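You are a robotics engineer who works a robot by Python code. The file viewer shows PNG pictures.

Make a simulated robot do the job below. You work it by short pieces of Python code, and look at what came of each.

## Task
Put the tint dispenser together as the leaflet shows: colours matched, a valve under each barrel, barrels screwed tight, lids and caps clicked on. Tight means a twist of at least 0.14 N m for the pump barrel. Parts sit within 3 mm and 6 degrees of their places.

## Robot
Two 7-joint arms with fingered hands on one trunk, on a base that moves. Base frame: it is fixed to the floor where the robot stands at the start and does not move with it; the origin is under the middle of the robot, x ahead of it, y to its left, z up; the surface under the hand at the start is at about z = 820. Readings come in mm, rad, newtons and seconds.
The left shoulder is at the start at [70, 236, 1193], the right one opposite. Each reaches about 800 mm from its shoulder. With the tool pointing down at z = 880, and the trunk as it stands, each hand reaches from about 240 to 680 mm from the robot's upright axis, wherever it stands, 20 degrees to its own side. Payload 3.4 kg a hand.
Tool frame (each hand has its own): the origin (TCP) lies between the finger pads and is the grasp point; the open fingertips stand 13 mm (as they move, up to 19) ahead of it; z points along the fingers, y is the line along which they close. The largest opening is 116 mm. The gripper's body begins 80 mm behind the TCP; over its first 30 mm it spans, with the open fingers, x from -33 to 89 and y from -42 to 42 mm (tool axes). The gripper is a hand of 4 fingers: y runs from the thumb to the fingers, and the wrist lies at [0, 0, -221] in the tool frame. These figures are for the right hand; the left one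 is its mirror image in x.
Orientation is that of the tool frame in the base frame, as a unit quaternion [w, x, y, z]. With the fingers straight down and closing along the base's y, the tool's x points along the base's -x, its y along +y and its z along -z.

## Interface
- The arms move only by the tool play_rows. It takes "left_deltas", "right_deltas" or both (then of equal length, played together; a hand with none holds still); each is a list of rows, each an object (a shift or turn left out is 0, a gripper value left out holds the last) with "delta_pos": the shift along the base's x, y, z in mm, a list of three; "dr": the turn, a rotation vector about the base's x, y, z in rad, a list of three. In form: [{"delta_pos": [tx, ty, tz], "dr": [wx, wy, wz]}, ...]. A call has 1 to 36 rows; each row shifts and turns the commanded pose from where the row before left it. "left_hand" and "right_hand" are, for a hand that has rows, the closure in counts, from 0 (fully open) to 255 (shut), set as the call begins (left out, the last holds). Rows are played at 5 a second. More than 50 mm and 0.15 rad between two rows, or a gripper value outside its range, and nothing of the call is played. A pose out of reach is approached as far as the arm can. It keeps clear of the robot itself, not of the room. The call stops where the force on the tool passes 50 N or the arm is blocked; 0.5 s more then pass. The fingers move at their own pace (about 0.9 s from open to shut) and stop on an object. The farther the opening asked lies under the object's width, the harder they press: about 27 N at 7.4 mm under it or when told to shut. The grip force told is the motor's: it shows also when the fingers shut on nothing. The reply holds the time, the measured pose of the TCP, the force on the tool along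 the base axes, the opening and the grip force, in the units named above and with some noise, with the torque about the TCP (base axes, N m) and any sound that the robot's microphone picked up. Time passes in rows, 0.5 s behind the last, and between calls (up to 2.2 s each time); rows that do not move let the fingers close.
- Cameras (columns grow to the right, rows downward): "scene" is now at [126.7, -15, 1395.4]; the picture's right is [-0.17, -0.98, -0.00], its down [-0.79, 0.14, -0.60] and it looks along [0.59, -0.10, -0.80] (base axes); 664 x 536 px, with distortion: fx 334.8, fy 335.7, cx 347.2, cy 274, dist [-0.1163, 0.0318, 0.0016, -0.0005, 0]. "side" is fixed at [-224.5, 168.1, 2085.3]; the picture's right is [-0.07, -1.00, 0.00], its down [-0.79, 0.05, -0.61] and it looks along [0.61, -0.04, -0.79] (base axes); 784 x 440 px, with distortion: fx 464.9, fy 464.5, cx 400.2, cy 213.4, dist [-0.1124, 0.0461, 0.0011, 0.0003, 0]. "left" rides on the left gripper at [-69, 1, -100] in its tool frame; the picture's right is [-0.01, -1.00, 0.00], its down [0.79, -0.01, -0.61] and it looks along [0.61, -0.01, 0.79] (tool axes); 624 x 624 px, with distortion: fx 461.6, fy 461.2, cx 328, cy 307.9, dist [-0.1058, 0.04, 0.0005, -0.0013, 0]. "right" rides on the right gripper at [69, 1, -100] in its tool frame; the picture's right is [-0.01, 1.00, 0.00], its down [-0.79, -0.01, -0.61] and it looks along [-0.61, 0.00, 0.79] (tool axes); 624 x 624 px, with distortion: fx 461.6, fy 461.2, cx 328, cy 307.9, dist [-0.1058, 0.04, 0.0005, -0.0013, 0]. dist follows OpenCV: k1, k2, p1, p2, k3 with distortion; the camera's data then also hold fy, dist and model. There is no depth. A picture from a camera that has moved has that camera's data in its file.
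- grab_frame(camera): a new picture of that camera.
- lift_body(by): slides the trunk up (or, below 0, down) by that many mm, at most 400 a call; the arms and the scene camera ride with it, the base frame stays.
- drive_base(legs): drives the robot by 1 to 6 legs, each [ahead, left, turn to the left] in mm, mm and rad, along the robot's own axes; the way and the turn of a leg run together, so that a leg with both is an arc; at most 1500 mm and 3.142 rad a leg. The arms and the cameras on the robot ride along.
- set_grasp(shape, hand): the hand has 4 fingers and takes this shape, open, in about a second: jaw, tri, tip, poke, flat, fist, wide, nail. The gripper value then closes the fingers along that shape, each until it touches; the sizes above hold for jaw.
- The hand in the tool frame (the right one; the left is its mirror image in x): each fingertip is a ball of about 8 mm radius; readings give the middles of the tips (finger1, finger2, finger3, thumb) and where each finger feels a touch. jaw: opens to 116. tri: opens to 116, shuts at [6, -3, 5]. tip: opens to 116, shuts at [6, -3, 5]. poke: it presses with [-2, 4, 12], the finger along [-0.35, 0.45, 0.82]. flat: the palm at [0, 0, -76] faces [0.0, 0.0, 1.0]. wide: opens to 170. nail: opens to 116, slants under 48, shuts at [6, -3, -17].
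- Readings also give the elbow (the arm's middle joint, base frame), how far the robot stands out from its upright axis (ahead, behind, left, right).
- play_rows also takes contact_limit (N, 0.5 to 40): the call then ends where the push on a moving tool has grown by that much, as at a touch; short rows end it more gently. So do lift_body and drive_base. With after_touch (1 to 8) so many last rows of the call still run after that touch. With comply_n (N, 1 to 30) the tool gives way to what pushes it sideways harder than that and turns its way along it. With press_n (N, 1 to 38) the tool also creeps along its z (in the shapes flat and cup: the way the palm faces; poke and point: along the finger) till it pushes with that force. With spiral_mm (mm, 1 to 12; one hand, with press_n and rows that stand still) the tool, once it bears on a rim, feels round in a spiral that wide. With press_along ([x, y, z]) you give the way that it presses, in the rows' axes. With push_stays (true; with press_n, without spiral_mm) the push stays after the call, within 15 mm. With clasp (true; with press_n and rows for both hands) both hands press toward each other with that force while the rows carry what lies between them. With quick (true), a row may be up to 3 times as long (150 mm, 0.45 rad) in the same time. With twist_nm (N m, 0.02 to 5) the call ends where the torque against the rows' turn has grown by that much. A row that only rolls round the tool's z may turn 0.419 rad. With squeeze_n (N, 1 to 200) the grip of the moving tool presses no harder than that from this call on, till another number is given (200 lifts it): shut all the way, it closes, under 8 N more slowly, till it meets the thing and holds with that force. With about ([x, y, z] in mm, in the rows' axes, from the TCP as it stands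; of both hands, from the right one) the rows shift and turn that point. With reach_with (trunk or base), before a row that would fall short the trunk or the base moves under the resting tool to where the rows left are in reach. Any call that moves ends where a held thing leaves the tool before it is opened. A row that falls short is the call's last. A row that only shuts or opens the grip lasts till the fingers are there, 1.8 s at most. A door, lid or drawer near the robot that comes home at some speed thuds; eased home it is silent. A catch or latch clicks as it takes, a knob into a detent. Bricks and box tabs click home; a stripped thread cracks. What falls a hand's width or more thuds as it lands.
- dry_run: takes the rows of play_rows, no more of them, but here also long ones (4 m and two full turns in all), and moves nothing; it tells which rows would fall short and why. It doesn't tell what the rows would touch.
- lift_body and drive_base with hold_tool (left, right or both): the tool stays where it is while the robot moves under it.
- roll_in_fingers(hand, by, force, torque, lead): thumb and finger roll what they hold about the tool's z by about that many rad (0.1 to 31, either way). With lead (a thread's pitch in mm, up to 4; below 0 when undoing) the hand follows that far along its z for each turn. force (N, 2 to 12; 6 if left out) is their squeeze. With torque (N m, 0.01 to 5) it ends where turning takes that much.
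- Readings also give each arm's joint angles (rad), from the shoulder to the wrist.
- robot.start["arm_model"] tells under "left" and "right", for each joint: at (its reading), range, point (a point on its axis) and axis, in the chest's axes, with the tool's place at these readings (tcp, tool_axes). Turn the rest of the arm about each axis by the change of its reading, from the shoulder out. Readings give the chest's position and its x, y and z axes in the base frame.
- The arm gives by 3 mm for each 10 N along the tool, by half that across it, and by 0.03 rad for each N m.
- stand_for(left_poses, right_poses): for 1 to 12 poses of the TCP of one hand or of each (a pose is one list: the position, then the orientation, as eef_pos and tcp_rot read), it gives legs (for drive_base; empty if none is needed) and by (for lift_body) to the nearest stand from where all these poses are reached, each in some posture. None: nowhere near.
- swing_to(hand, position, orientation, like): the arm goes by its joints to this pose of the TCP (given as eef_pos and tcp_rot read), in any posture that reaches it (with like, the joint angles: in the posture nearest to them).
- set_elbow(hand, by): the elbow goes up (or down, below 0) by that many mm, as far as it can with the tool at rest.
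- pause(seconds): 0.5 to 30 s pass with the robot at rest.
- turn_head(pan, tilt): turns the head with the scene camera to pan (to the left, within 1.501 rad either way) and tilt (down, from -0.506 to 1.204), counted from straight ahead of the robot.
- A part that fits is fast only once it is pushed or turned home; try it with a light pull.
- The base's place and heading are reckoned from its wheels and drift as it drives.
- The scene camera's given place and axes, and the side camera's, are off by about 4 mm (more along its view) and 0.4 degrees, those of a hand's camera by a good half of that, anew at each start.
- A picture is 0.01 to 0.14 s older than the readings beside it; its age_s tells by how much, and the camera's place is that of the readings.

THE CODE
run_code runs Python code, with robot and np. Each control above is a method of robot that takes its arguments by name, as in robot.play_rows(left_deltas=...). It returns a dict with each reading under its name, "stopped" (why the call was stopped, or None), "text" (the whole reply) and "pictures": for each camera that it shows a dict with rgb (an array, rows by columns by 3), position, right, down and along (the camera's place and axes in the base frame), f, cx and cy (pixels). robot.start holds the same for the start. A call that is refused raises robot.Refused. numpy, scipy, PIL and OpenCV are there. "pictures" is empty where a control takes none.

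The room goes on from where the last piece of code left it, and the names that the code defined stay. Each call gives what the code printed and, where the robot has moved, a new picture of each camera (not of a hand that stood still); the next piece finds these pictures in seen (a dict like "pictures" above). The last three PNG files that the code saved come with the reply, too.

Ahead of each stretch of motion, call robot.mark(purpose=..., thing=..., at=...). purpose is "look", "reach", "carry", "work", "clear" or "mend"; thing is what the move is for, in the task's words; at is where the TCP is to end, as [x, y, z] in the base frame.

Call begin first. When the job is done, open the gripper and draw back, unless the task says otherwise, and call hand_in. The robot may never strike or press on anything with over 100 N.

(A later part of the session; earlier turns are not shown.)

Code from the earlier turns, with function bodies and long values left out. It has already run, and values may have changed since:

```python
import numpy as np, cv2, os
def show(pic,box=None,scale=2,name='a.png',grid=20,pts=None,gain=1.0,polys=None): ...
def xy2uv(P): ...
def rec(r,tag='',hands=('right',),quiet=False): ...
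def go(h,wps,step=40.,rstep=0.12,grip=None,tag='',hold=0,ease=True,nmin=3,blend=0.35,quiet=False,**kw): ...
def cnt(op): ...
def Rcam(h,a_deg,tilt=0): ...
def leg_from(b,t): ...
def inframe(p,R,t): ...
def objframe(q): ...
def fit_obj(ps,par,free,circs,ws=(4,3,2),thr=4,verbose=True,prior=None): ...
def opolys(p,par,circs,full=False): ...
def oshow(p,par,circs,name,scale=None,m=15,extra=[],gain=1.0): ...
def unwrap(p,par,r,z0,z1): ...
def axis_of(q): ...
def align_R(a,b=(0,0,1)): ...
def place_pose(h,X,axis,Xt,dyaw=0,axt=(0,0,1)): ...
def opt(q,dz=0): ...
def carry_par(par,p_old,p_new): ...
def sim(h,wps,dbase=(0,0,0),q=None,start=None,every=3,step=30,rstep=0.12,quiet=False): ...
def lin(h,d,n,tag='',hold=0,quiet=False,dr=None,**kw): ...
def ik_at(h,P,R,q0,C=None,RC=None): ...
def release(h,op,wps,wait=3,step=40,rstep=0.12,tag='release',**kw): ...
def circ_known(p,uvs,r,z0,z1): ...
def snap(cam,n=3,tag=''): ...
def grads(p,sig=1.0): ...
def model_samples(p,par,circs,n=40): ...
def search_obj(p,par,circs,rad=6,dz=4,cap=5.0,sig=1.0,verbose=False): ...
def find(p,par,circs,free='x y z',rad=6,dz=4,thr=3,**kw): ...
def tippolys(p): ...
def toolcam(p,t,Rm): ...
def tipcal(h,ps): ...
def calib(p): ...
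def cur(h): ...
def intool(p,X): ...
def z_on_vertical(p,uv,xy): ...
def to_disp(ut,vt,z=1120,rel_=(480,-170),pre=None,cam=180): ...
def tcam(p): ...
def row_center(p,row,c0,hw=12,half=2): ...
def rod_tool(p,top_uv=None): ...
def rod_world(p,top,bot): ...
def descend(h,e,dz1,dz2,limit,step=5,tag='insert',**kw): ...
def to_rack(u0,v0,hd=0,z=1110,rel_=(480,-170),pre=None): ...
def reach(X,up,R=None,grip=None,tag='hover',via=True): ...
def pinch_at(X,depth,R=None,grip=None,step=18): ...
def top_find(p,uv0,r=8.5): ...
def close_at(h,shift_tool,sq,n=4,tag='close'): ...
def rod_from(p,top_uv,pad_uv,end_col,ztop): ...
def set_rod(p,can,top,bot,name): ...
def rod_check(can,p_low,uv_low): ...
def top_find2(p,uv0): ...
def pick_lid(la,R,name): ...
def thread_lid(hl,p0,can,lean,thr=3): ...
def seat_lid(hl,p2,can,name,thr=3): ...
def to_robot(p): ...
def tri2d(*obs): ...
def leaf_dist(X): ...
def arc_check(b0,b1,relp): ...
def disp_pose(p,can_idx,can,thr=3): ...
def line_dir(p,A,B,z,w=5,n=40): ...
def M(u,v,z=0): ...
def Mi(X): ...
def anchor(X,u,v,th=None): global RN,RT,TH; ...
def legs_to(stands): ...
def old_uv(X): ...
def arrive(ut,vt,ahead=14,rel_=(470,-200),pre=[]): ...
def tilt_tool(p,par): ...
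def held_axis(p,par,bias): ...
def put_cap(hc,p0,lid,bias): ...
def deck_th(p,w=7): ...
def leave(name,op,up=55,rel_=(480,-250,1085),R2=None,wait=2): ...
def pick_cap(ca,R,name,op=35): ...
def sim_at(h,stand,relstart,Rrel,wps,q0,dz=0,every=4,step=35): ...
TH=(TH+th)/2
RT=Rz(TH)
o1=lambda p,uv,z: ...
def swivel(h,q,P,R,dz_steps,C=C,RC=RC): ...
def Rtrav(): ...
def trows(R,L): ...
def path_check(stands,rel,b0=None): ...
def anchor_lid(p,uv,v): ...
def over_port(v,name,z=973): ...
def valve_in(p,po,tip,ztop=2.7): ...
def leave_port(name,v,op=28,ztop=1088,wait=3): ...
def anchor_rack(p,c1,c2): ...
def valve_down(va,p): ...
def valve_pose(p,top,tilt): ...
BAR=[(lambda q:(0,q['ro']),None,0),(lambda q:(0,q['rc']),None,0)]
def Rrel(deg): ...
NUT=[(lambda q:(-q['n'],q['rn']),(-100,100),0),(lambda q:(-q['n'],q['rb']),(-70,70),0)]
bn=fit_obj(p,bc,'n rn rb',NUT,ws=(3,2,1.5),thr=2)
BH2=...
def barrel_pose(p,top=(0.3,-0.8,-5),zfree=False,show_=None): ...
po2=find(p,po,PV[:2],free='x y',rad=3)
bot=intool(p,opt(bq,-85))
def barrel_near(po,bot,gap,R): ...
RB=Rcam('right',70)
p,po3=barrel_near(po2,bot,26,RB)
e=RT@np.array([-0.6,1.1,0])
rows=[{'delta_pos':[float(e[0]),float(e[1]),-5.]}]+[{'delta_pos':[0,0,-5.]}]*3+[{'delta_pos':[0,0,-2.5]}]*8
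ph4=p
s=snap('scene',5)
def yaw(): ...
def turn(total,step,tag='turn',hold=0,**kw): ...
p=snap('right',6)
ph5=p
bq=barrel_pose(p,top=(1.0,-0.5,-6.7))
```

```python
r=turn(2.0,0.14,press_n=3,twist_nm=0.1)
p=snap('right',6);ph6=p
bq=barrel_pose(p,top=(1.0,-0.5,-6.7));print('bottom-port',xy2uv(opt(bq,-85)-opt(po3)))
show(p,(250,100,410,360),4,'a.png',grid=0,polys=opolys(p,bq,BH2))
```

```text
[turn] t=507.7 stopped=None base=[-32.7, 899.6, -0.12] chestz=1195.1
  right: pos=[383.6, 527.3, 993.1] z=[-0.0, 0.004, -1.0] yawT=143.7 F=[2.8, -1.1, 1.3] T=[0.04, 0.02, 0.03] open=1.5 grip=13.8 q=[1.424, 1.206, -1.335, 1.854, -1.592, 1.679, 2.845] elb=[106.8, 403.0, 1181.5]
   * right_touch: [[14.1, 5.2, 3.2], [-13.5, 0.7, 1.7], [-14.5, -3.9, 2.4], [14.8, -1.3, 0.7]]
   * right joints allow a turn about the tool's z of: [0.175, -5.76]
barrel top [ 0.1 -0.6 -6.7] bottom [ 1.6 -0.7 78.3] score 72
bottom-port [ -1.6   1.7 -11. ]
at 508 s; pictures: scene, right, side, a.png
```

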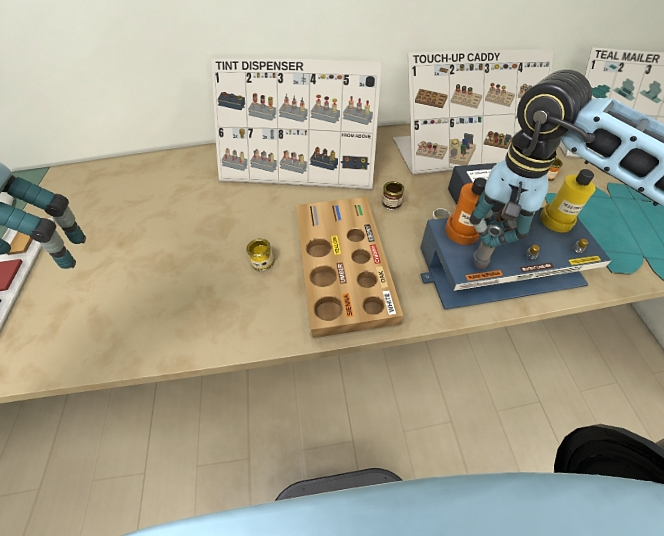

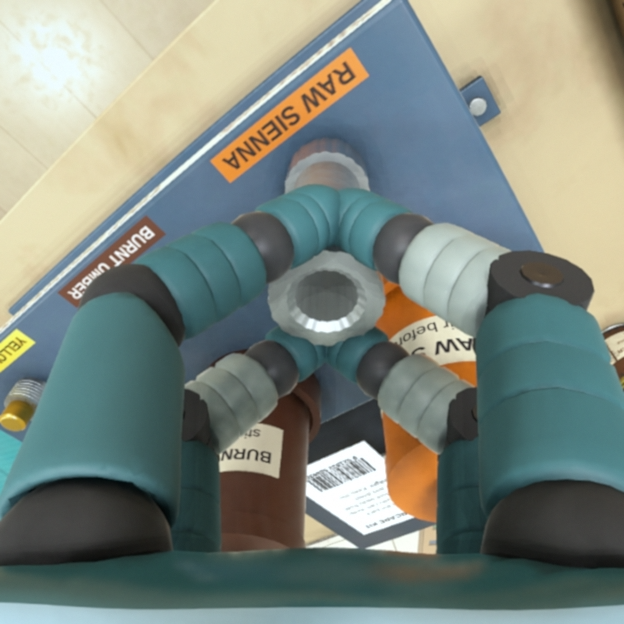

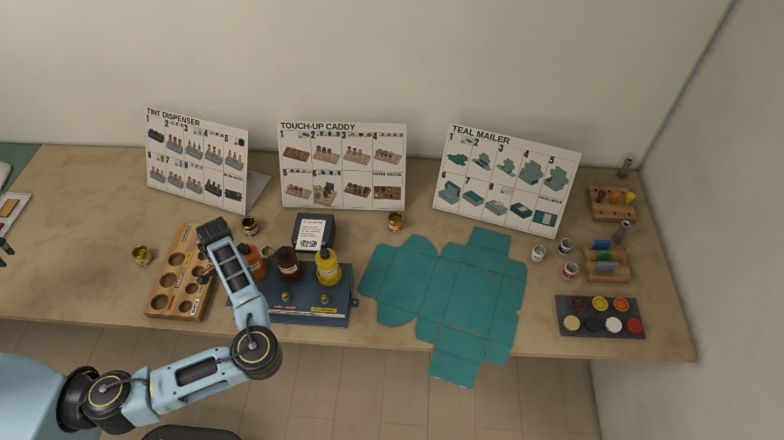

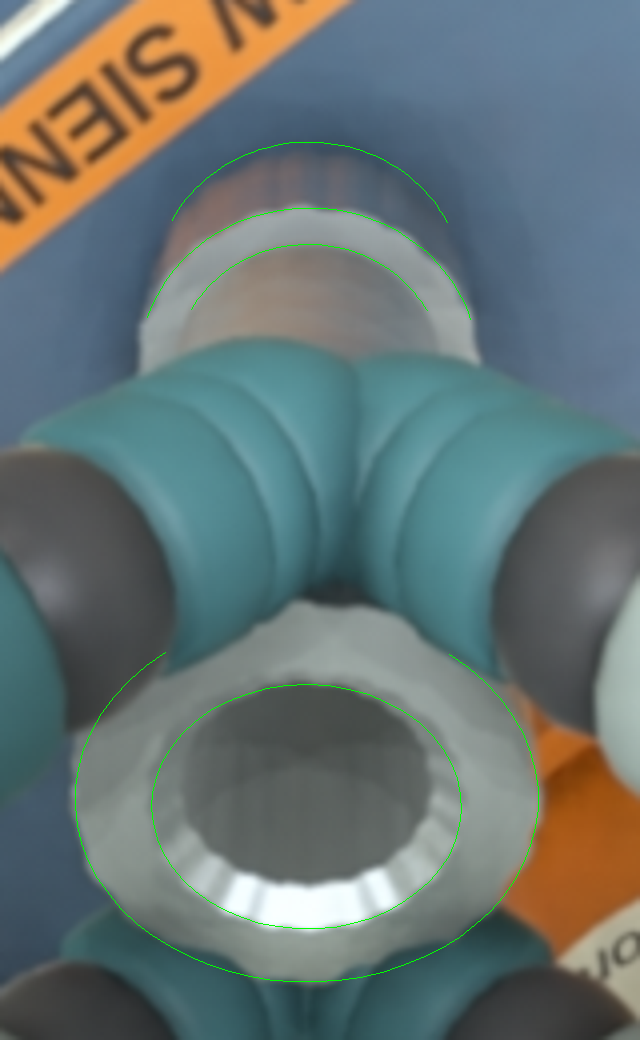

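```python
def rewind(total=5.6,op=21,dz=0.):
    n=int(np.ceil(total/0.4));rows=[{'delta_pos':[0,0,0]}]*2+[{'dr':[0,0,float(total)/n]}]*n
    return rec(robot.play_rows(right_deltas=rows,right_hand=cnt(op)),'wind back')
r=rewind(5.6)
p=snap('right',6);ph7=p
X=opt(po3)+[0,0,74];q=dict(bn,x=X[0],y=X[1],z=X[2],ax=0.,ay=0.)
q=find(p,q,BAR,free='x y z',rad=2,dz=2);print(intool(p,opt(q)),Mi(opt(q)))
q2=fit_obj(p,q,'x y z',BAR+NUT,ws=(2,1.5),thr=2);print(intool(p,opt(q2)),Mi(opt(q2)))
show(p,(250,100,410,360),4,'a.png',grid=0,polys=opolys(p,q,BAR+NUT))
```

```text
[wind back] t=512.6 stopped=None base=[-32.7, 899.6, -0.12] chestz=1192.6
  right: pos=[382.9, 527.8, 993.5] z=[0.006, -0.002, -1.0] yawT=104.4 F=[-0.1, 0.7, -0.1] T=[0.0, 0.0, 0.01] open=21.3 grip=0.1 q=[1.45, 1.208, -1.361, 1.862, -1.59, 1.67, -2.747] elb=[103.4, 399.1, 1184.6]
   * right joints allow a turn about the tool's z of: [5.76, -0.175]
{'ro': 14.85, 'rc': 9.93, 'k': 17.0, 'n': 66.69, 'rn': 15.71, 'rb': 12.37, 'H': 85.0, 'x': 382.93, 'y': 527.26, 'z': 1001.81, 'ax': 0.0, 'ay': 0.0} n 85 inl 64 med 0.38
[ 0.2 -0.3 -9. ] [ 328.6  605.7 1001.8]
{'ro': 14.85, 'rc': 9.93, 'k': 17.0, 'n': 66.69, 'rn': 15.71, 'rb': 12.37, 'H': 85.0, 'x': 382.91, 'y': 527.58, 'z': 1002.17, 'ax': 0.0, 'ay': 0.0} n 182 inl 152 med 0.29
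[ 0.5 -0.3 -9.4] [ 328.5  606.1 1002.2]
at 513 s; pictures: scene, right, side, a.png
```

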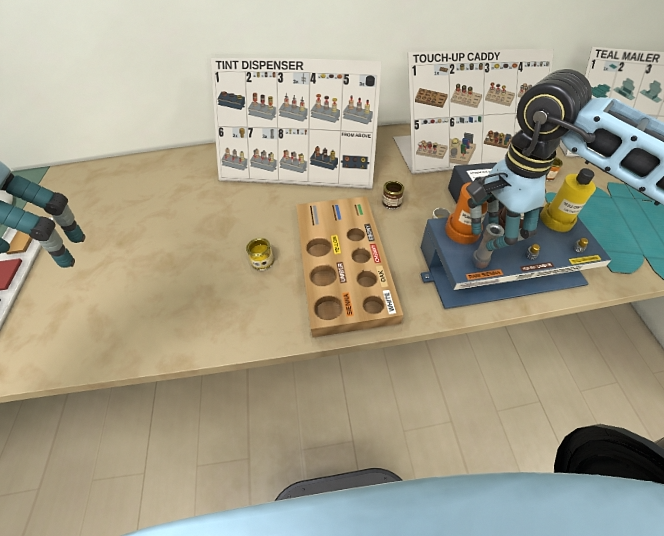

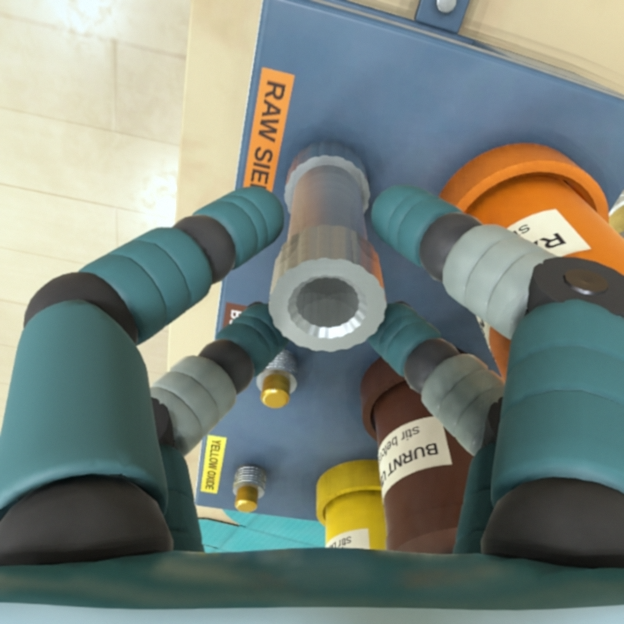

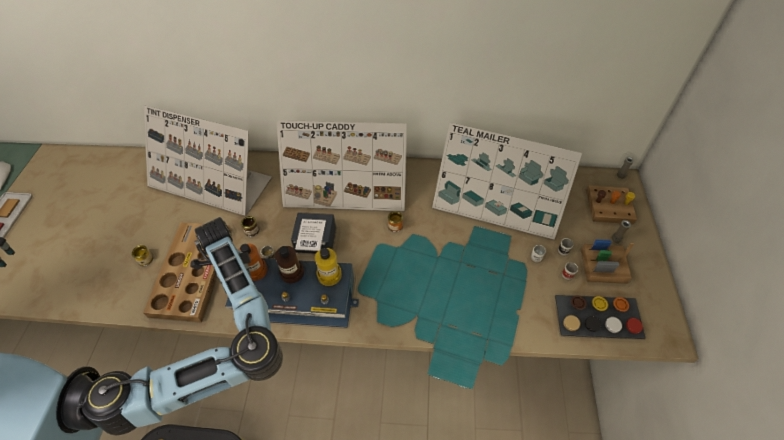

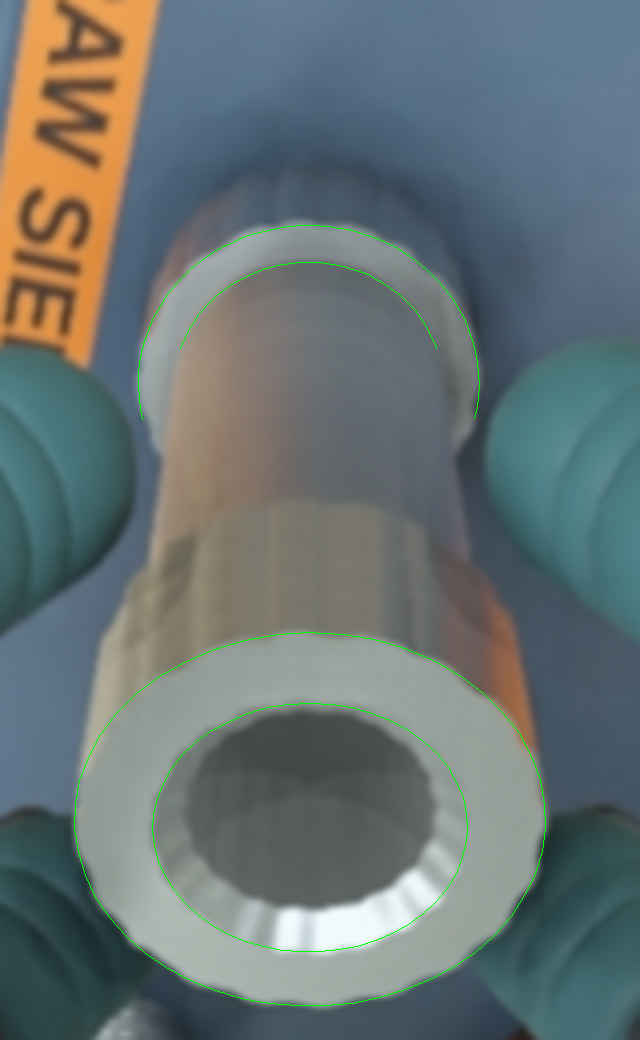

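```python
r=close_at('right',(0.,0,-2.5),14,n=4)
z0=cur('right')[0][2]
r=turn(5.6,0.156,press_n=3,twist_nm=0.1)
p=snap('right',6);ph8=p
bq=barrel_pose(p,top=(0.5,-0.5,-7),zfree=True);print('bottom-port',xy2uv(opt(bq,-85)-opt(po3)),cur('right')[0][2]-z0)
show(p,(250,100,410,360),4,'a.png',grid=0,polys=opolys(p,bq,BH2))
```

```text
[close] t=514.7 stopped=None base=[-32.6, 899.6, -0.12] chestz=1192.3
  right: pos=[381.9, 526.0, 992.9] z=[0.003, -0.003, -1.0] yawT=104.3 F=[1.4, 1.8, -0.2] T=[-0.01, -0.06, 0.0] open=1.9 grip=9.7 q=[1.452, 1.21, -1.36, 1.862, -1.588, 1.674, -2.745] elb=[103.4, 399.1, 1184.6]
   * left_mean force: [0.08, -0.05, -0.09]
   * right_mean force: [-0.02, 0.0, 0.07]
   * right_touch: [[15.3, 4.0, 4.1], [-13.2, 5.0, 3.7], [-14.3, -6.4, 4.0], [14.7, -3.5, 3.1]]
   * right joints allow a turn about the tool's z of: [5.76, -0.175]
[turn] t=522.5 stopped=None base=[-32.7, 899.6, -0.12] chestz=1192.2
  right: pos=[384.4, 527.8, 992.3] z=[0.002, -0.001, -1.0] yawT=143.6 F=[-0.5, -0.7, 2.8] T=[-0.01, -0.02, 0.06] open=1.8 grip=13.9 q=[1.281, 1.189, -1.166, 1.857, -1.639, 1.726, 2.847] elb=[107.9, 403.6, 1167.3]
   * right_touch: [[15.3, 5.2, 4.0], [-14.1, 4.3, 2.1], [-14.1, -5.8, 3.5], [14.8, -2.0, 3.7]]
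   * right joints allow a turn about the tool's z of: [0.175, -5.76]
barrel top [ 1.  -0.4 -8.4] bottom [ 1.5 -0.5 76.6] score 74
bottom-port [ -0.5   1.7 -10. ] -0.7841963054194139
at 523 s; pictures: scene, right, side, a.png
```

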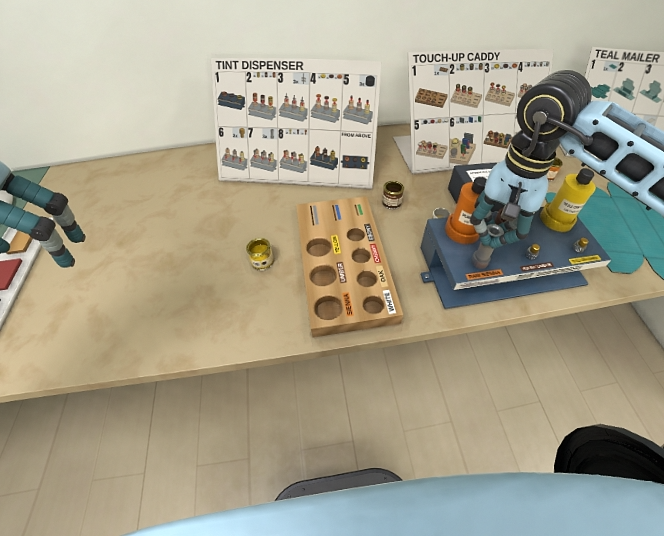

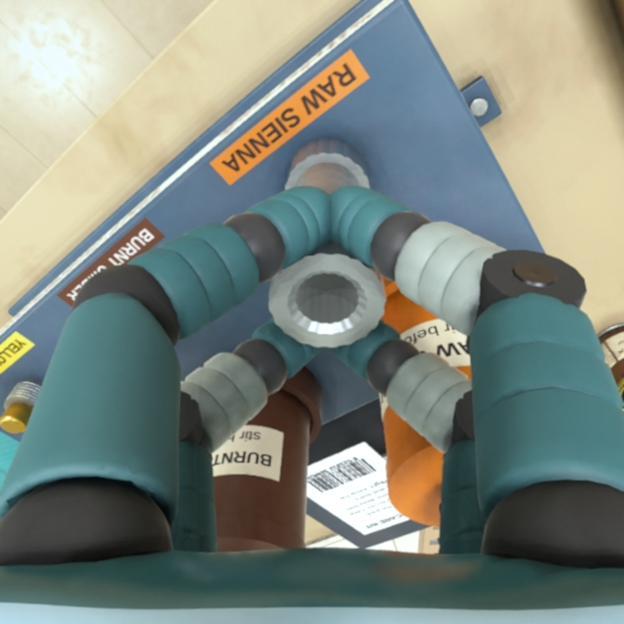

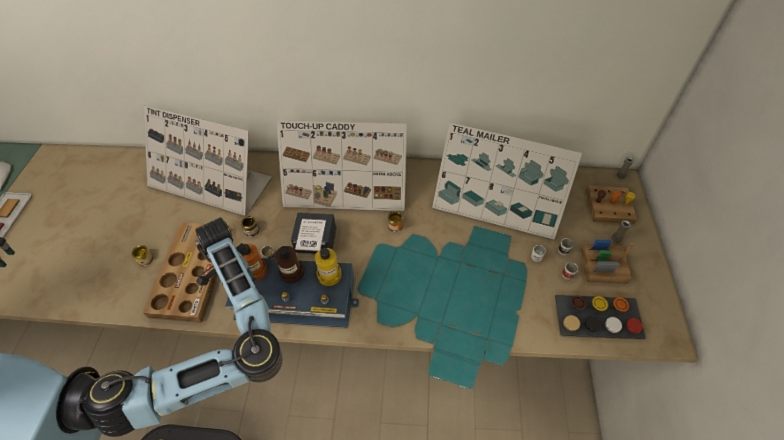

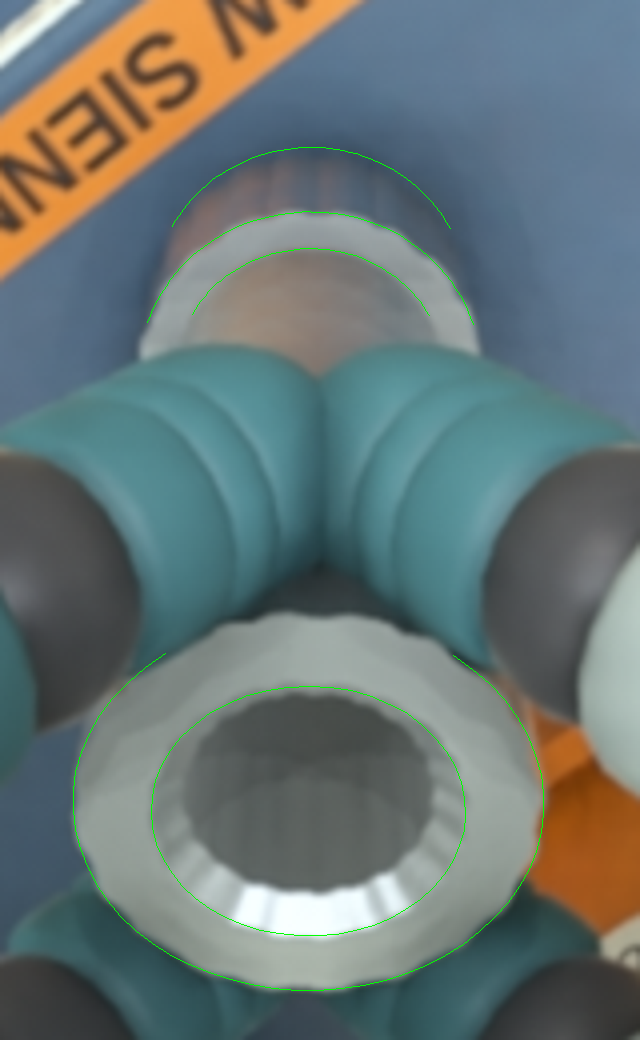

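```python
for pp in (ph4,ph5,ph6,ph8):
    q=barrel_pose(pp,top=(1.0,-0.5,-7.5),zfree=True);print(round(pp['tool'][0][2],1),round(opt(q)[2],1))
r=rec(robot.play_rows(right_deltas=[{'delta_pos':[0,0,0.8]}]*3+[{'delta_pos':[0,0,0]}]*3),'pull')
p=snap('right',6);q=barrel_pose(p,top=(1.0,-0.5,-7.5),zfree=True);print(round(p['tool'][0][2],1),round(opt(q)[2],1))
```

```text
barrel top [ 1.5 -0.5 -7.7] bottom [ 2.1 -0.6 77.3] score 76
995.0 1002.7
barrel top [ 1.9 -0.6 -8.4] bottom [ 1.9 -0.9 76.6] score 57
994.0 1002.3
barrel top [ 1.1 -0.6 -7.8] bottom [ 1.7 -0.6 77.2] score 72
992.8 1000.6
barrel top [ 0.5 -0.4 -8. ] bottom [ 1.5 -0.6 77. ] score 75
992.1 1000.1
[pull] t=524.1 stopped=None base=[-32.6, 899.6, -0.12] chestz=1192.7
  right: pos=[383.9, 526.7, 991.1] z=[0.003, 0.001, -1.0] yawT=143.8 F=[1.9, -0.4, 0.0] T=[-0.02, 0.01, 0.05] open=0.4 grip=14.4 q=[1.283, 1.192, -1.164, 1.864, -1.637, 1.728, 2.845] elb=[104.2, 402.5, 1170.2]
   * left_mean force: [-0.12, -0.07, -0.26]
   * right_mean force: [2.01, -0.55, 0.47]
   * right_touch: [[15.1, 4.3, 3.5], [-13.1, 3.8, 3.5], [-13.4, -6.5, 3.9], [16.4, -2.3, 3.8]]
   * right joints allow a turn about the tool's z of: [0.175, -5.76]
barrel top [ 0.9 -0.3 -7.6] bottom [ 1.4 -0.4 77.4] score 74
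990.7 998.4
at 524 s; pictures: scene, side
```

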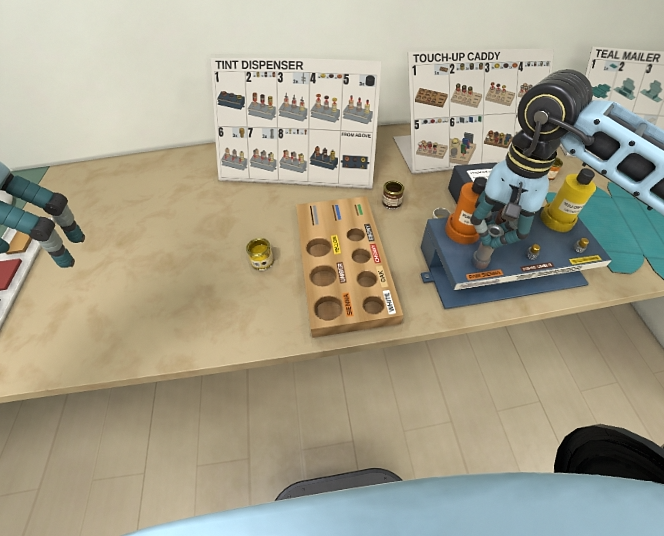

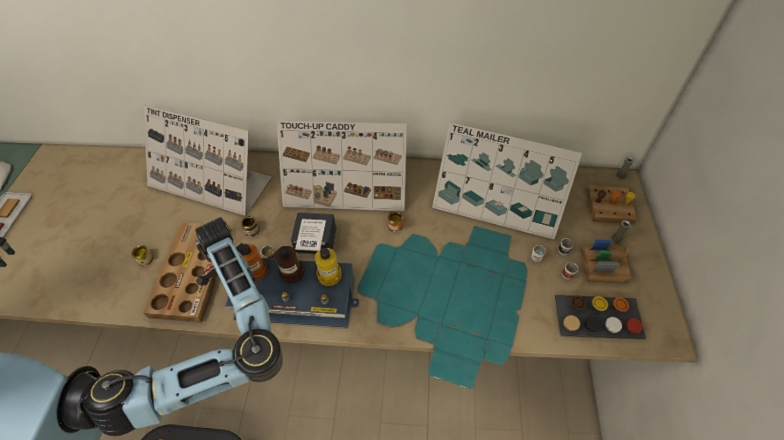

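```python
r=rec(robot.play_rows(right_deltas=[{'delta_pos':[0,0,1.0]}]*4+[{'delta_pos':[0,0,0]}]*2,contact_limit=3),'pull')
p=snap('right',6);q=barrel_pose(p,top=(1.0,-0.5,-7.5),zfree=True);print(round(p['tool'][0][2],1),round(opt(q)[2],1))
```

```text
[pull] t=525.6 stopped=stopped in row 5 (right hand): the force on the tool changed by as much as was asked; the commanded pose now lies on the row's line, as far along as the tool got base=[-32.7, 899.6, -0.12] chestz=1192.8
  right: pos=[383.8, 526.5, 991.1] z=[0.005, 0.002, -1.0] yawT=143.8 F=[2.1, -1.2, -0.4] T=[0.0, -0.02, 0.03] open=0.3 grip=14.3 q=[1.281, 1.194, -1.162, 1.864, -1.635, 1.728, 2.845] elb=[104.2, 402.5, 1170.2]
   * right_touch: [[15.0, 3.6, 2.7], [-13.6, 3.5, 4.8], [-13.5, -5.8, 3.7], [16.7, -2.4, 2.8]]
   * right joints allow a turn about the tool's z of: [0.175, -5.76]
   * stopped in row 5 (right hand): the force on the tool changed by as much as was asked; the commanded pose now lies on the row's line, as far along as the tool got
barrel top [ 0.8 -0.2 -7.5] bottom [ 1.4 -0.3 77.5] score 72
990.7 998.2
at 526 s; pictures: scene, side
```

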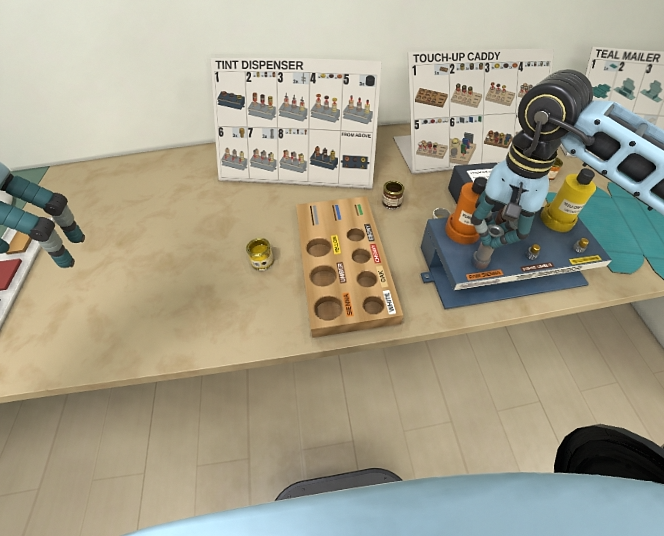

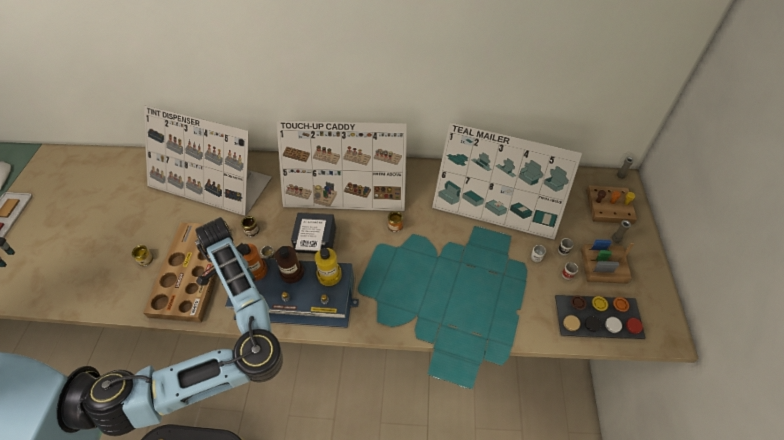

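```python
r=rewind(5.6)
p=snap('right',6);ph9=p
q=find(p,dict(bn,x=opt(po3)[0],y=opt(po3)[1],z=1000.,ax=0.,ay=0.),BAR,free='x y z',rad=2,dz=2);q=fit_obj(p,q,'x y z',BAR+NUT,ws=(2,1.5),thr=2);t=intool(p,opt(q));print(t,Mi(opt(q)))
r=close_at('right',(t[0]*0.7,t[1]*0.7,t[2]+7),14,n=4)
def screw(total,step,tw,lead=1.7,tag='screw',hold=0):
    n=int(np.ceil(abs(total)/step));rows=[{'dr':[0,0,-float(total)/n],'delta_pos':[0,0,-lead*total/n/6.283]}]*n+[{'delta_pos':[0,0,0]}]*hold
    y0=yaw();r=rec(robot.play_rows(right_deltas=rows,twist_nm=tw),tag);print('turned deg',round((y0-yaw())%360,1));return r
r=screw(5.3,0.148,0.1)
p=snap('right',6);ph10=p
q=barrel_pose(p,top=(1.0,-0.5,-7.5),zfree=True);print(round(p['tool'][0][2],1),round(opt(q)[2],1))
show(p,(250,100,410,360),4,'a.png',grid=0)
```

```text
[wind back] t=530.1 stopped=None base=[-32.7, 899.6, -0.12] chestz=1191.3
  right: pos=[383.2, 526.8, 993.0] z=[0.003, -0.003, -1.0] yawT=104.9 F=[0.8, 0.8, 0.2] T=[-0.01, 0.0, -0.01] open=20.4 grip=0.1 q=[1.309, 1.192, -1.192, 1.861, -1.63, 1.724, -2.759] elb=[107.6, 403.6, 1169.2]
   * right joints allow a turn about the tool's z of: [5.76, -0.175]
{'ro': 14.85, 'rc': 9.93, 'k': 17.0, 'n': 66.69, 'rn': 15.71, 'rb': 12.37, 'H': 85.0, 'x': 383.9, 'y': 527.25, 'z': 999.78, 'ax': 0.0, 'ay': 0.0} n 86 inl 66 med 0.31
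{'ro': 14.85, 'rc': 9.93, 'k': 17.0, 'n': 66.69, 'rn': 15.71, 'rb': 12.37, 'H': 85.0, 'x': 383.9, 'y': 527.61, 'z': 1000.18, 'ax': 0.0, 'ay': 0.0} n 180 inl 155 med 0.27
[ 1.   0.4 -7.3] [ 329.5  606.2 1000.2]
[close] t=531.9 stopped=None base=[-32.6, 899.6, -0.12] chestz=1191.3
  right: pos=[381.4, 527.4, 991.0] z=[0.002, -0.001, -1.0] yawT=104.8 F=[1.1, -2.0, -0.1] T=[0.02, -0.01, 0.0] open=1.1 grip=14.7 q=[1.307, 1.19, -1.194, 1.861, -1.63, 1.724, -2.756] elb=[106.5, 400.9, 1169.0]
   * left_mean force: [0.11, 0.13, 0.12]
   * right_mean force: [-0.45, -1.01, 0.99]
   * right_touch: [-, [-14.4, 5.9, 2.4], [-13.8, -6.1, 4.2], -]
   * right joints allow a turn about the tool's z of: [5.76, -0.175]
[screw] t=539.8 stopped=None base=[-32.6, 899.6, -0.12] chestz=1194.3
  right: pos=[382.3, 527.3, 991.2] z=[-0.002, 0.002, -1.0] yawT=160.9 F=[3.1, -1.8, 0.2] T=[-0.05, 0.03, 0.03] open=0.0 grip=14.4 q=[1.248, 1.185, -1.126, 1.861, -1.646, 1.74, 2.546] elb=[104.4, 402.9, 1165.3]
   * right_touch: [[16.0, 1.7, 4.7], [-15.6, 4.1, 2.5], [-15.2, -3.9, 4.0], -]
   * right joints allow a turn about the tool's z of: [0.349, -5.411]
turned deg 303.8
barrel top [ 0.9 -0.4 -6.5] bottom [ 1.1 -0.5 78.5] score 76
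991.6 998.1
at 540 s; pictures: scene, right, side, a.png
```

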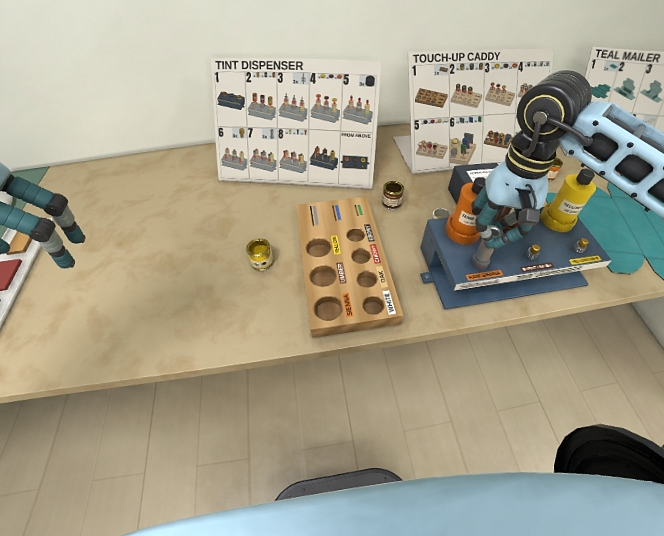

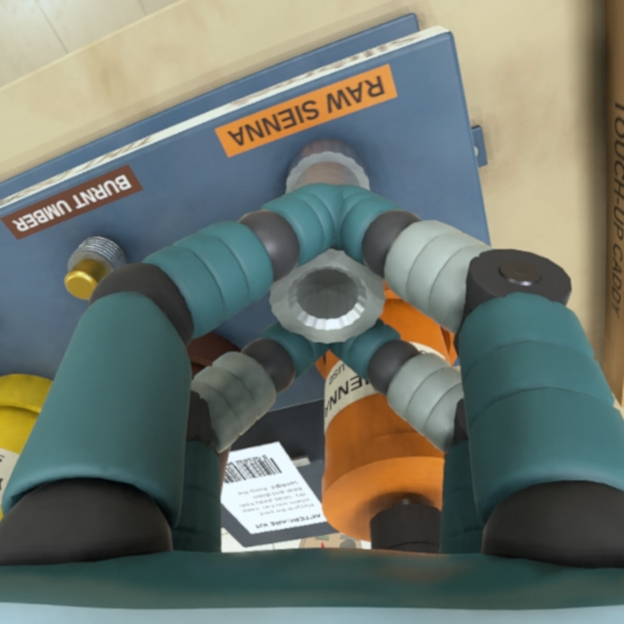

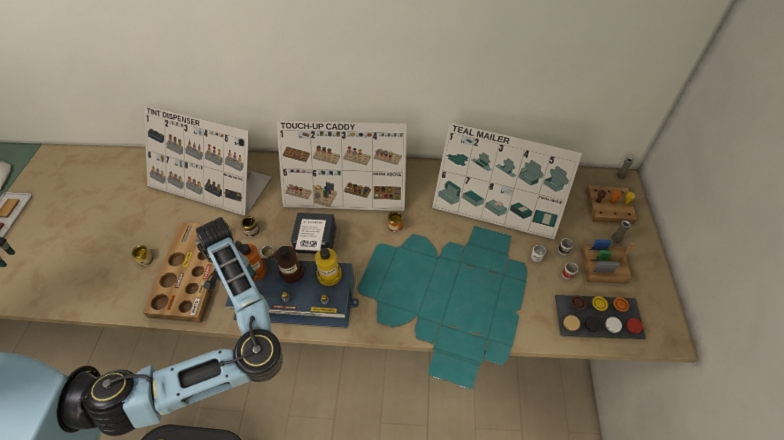

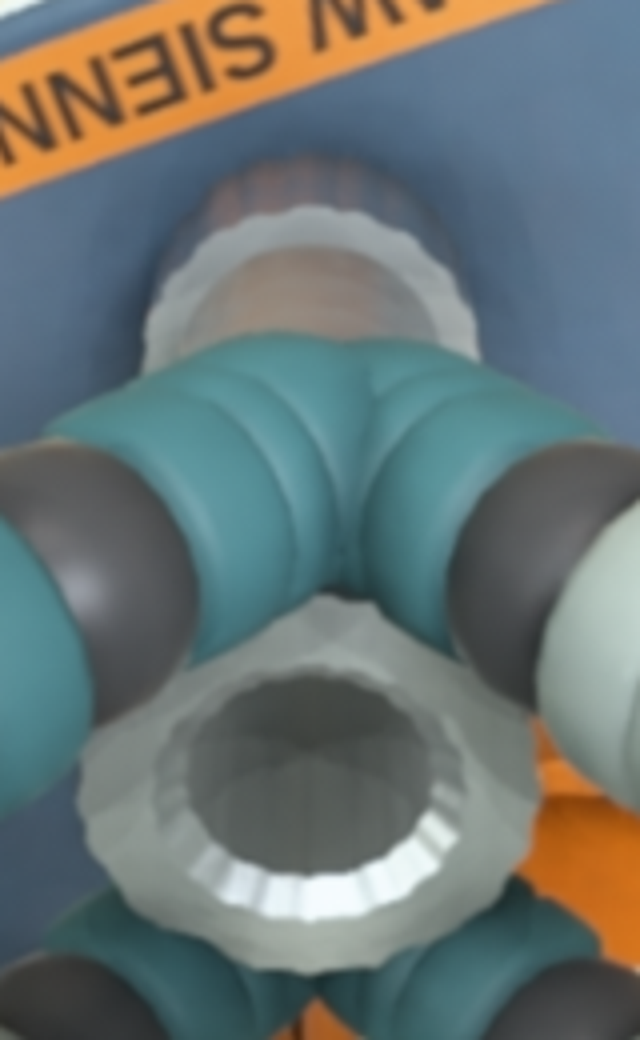

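```python
def barrel_seen(p,z):
    q=find(p,dict(bn,x=opt(po3)[0],y=opt(po3)[1],z=z,ax=0.,ay=0.),BAR,free='x y z',rad=2,dz=2,verbose=False);q=fit_obj(p,q,'x y z',BAR+NUT,ws=(2,1.5),thr=2,verbose=False)
    t=intool(p,opt(q));print('barrel top in tool',t,'map',Mi(opt(q)));return q,t
r=rewind(4.0)
p=snap('right',6);ph11=p
q,t=barrel_seen(p,998.5)
r=close_at('right',((t[0]-0.6)*0.6,t[1]*0.6,0),12,n=4)
p=snap('right',4);ph12=p
r=screw(3.8,0.106,0.1,lead=1.5)
p=snap('right',6);ph13=p
q=barrel_pose(p,top=(1.0,-0.5,-7.5),zfree=True);print(round(p['tool'][0][2],1),round(opt(q)[2],1))
show(ph12,(260,230,400,360),6,'a.png',grid=0);show(p,(260,230,400,360),6,'b.png',grid=0)
```

```text
[wind back] t=543.5 stopped=None base=[-32.7, 899.6, -0.12] chestz=1194.1
  right: pos=[382.8, 528.3, 993.1] z=[-0.001, -0.004, -1.0] yawT=30.1 F=[-0.6, 0.3, -1.2] T=[-0.01, 0.01, 0.0] open=20.6 grip=0.0 q=[1.279, 1.183, -1.162, 1.861, -1.641, 1.735, -1.452] elb=[108.3, 402.0, 1167.1]
   * right joints allow a turn about the tool's z of: [4.363, -1.571]
barrel top in tool [ 0.7  2.1 -5.1] map [330.2 604.6 998.7]
[close] t=544.9 stopped=None base=[-32.7, 899.6, -0.12] chestz=1194.0
  right: pos=[382.9, 528.0, 991.2] z=[-0.001, -0.004, -1.0] yawT=30.1 F=[-1.4, 0.8, -0.5] T=[-0.05, 0.03, -0.02] open=0.0 grip=8.1 q=[1.278, 1.185, -1.162, 1.855, -1.642, 1.733, -1.457] elb=[108.3, 402.0, 1167.1]
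   * left_mean force: [0.18, 0.17, -0.15]
   * right_mean force: [-0.23, 0.75, 0.04]
   * right_touch: [[14.2, 4.7, 3.9], [-12.7, 6.9, 4.1], [-14.1, -5.9, 4.0], [14.6, -2.1, 4.2]]
   * right joints allow a turn about the tool's z of: [4.363, -1.571]
[screw] t=551.5 stopped=stopped in row 30 (right hand): the torque grew by the amount asked; the commanded pose is now the measured one base=[-32.7, 899.6, -0.12] chestz=1196.6
  right: pos=[381.7, 527.0, 989.5] z=[0.002, 0.007, -1.0] yawT=-144.6 F=[-0.9, -0.2, 0.4] T=[0.03, 0.0, 0.02] open=0.0 grip=12.0 q=[1.234, 1.189, -1.121, 1.861, -1.648, 1.726, 1.588] elb=[104.1, 403.7, 1165.5]
   * right_touch: [[13.8, 3.8, 3.0], [-13.7, 4.3, 4.4], [-14.2, -4.0, 3.2], [13.5, -2.8, -1.8]]
   * right joints allow a turn about the tool's z of: [1.396, -4.538]
   * stopped in row 30 (right hand): the torque grew by the amount asked; the commanded pose is now the measured one
turned deg 174.8
barrel top [ 1.2 -0.6 -6.4] bottom [ 2.2 -1.1 78.6] score 70
990.2 996.6
at 552 s; pictures: scene, right, side, a.png, b.png
```

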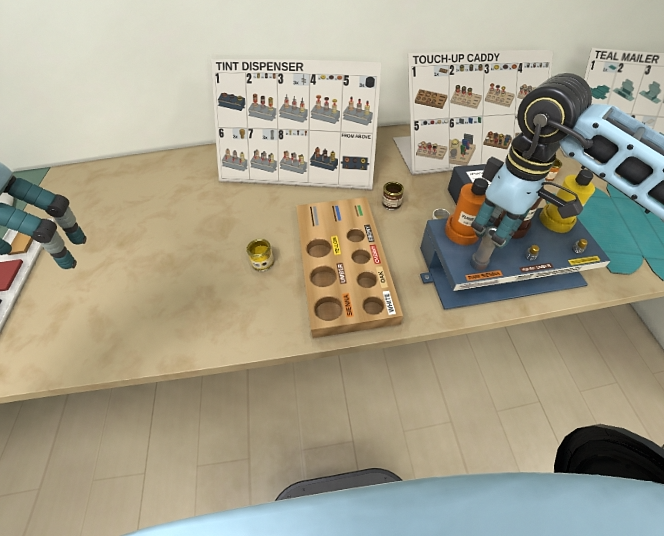

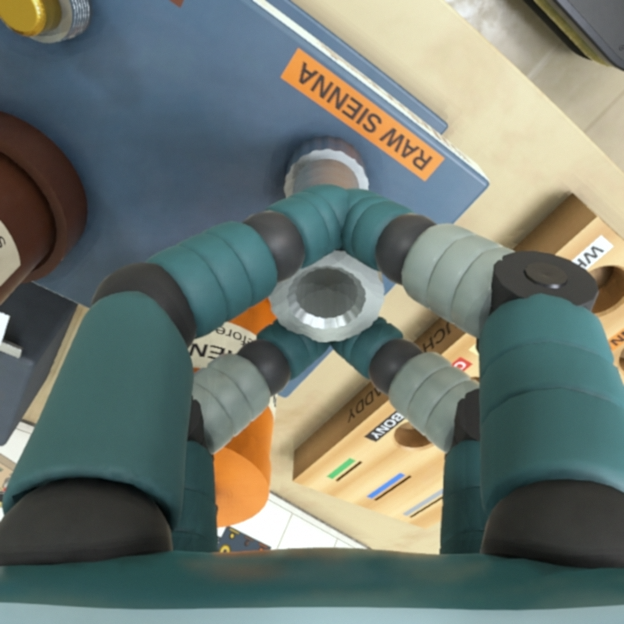

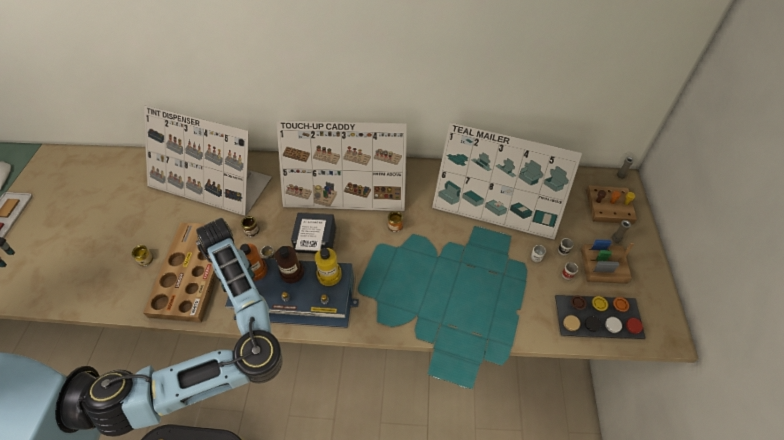

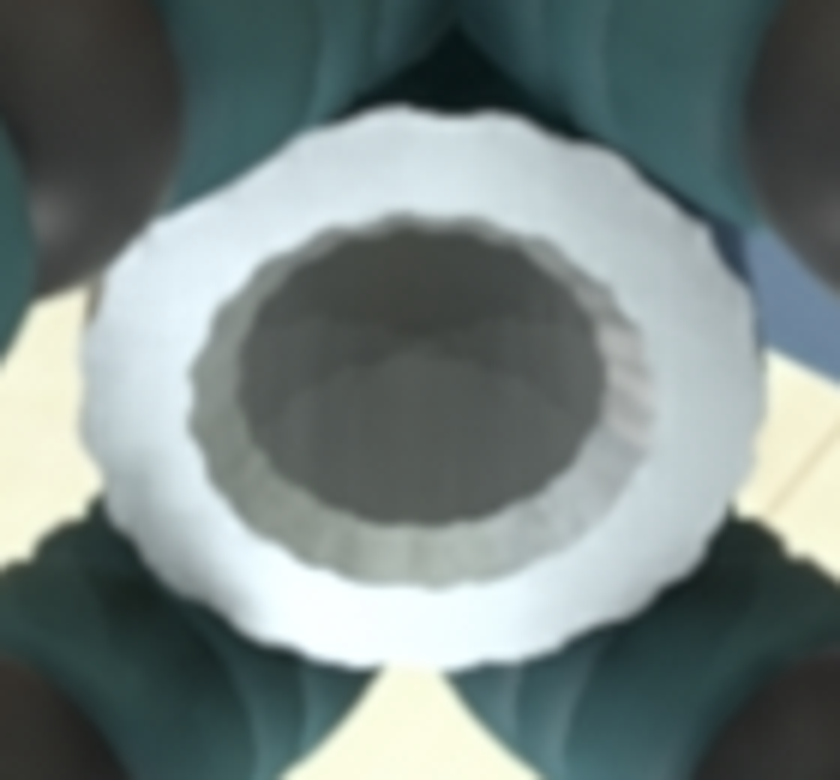

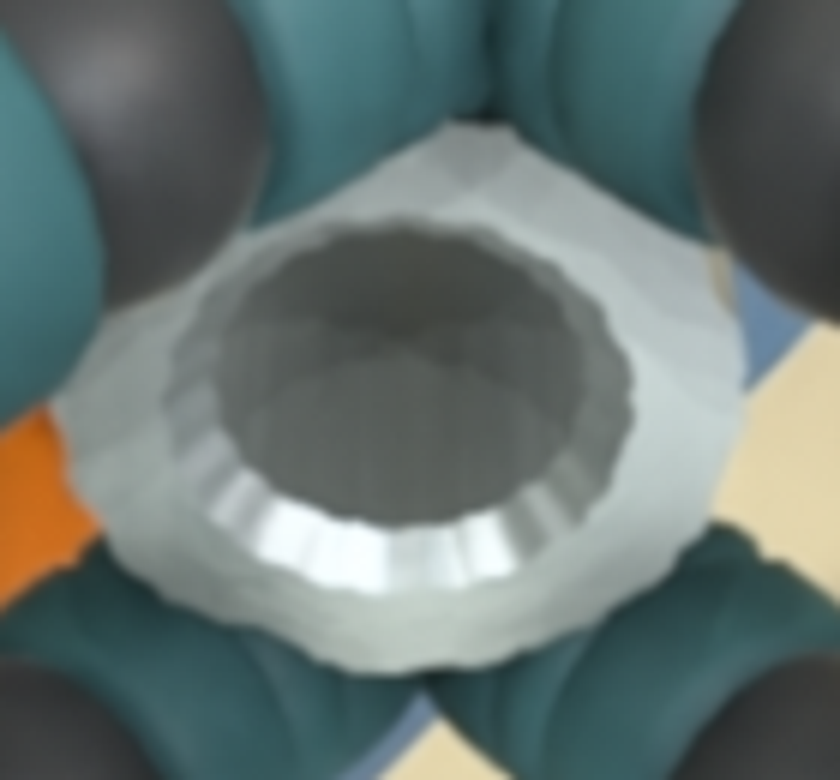

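```python
r=screw(0.56,0.04,0.2,lead=0,tag='tighten')
print(r['text'][-600:])
p=snap('right',6);ph14=p
T=[robot.grab_frame(camera='right') for _ in range(3)]
print([t_.get('right_wrist_torque') for t_ in T])
show(p,(260,230,400,360),6,'a.png',grid=0)
```

```text
[tighten] t=556.4 stopped=stopped in row 13 (right hand): the torque grew by the amount asked; the commanded pose is now the measured one base=[-32.7, 899.6, -0.12] chestz=1195.4
  right: pos=[382.0, 526.9, 989.1] z=[0.002, 0.006, -1.0] yawT=-166.4 F=[2.4, -1.3, 0.3] T=[-0.03, -0.03, 0.06] open=0.0 grip=12.0 q=[1.222, 1.185, -1.105, 1.862, -1.655, 1.733, 1.97] elb=[104.5, 406.8, 1163.7]
   * right_touch: [[16.5, 3.1, 1.9], [-13.3, 4.1, 2.9], [-13.8, -3.7, 3.1], -]
   * right joints allow a turn about the tool's z of: [1.047, -4.887]
   * stopped in row 13 (right hand): the torque grew by the amount asked; the commanded pose is now the measured one
turned deg 21.8
2.9], [-13.8, -3.7, 3.1], -]
right_joint angles: [1.222, 1.185, -1.105, 1.862, -1.655, 1.733, 1.97]
right_elbow: [104.5, 406.8, 1163.7]
right joints allow a turn about the tool's z of: [1.047, -4.887]
trunk travel left (down, up): [-702.0, 238.0]
robot x, y, heading: [-32.7, 899.6, -0.12]
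stands out: [504.0, 263.0, 548.0, 551.0]
chest position: [-28.4, 899.7, 1195.4]
chest axes: [[0.9931, -0.117, -0.003], [0.117, 0.9931, 0.0003], [0.003, -0.0006, 1.0]]
head pan, tilt: [-0.175, 0.929]
stopped in row 13 (right hand): the torque grew by the amount asked; the commanded pose is now the measured one
[None, None, None]
at 556 s; pictures: scene, right, side, a.png
```

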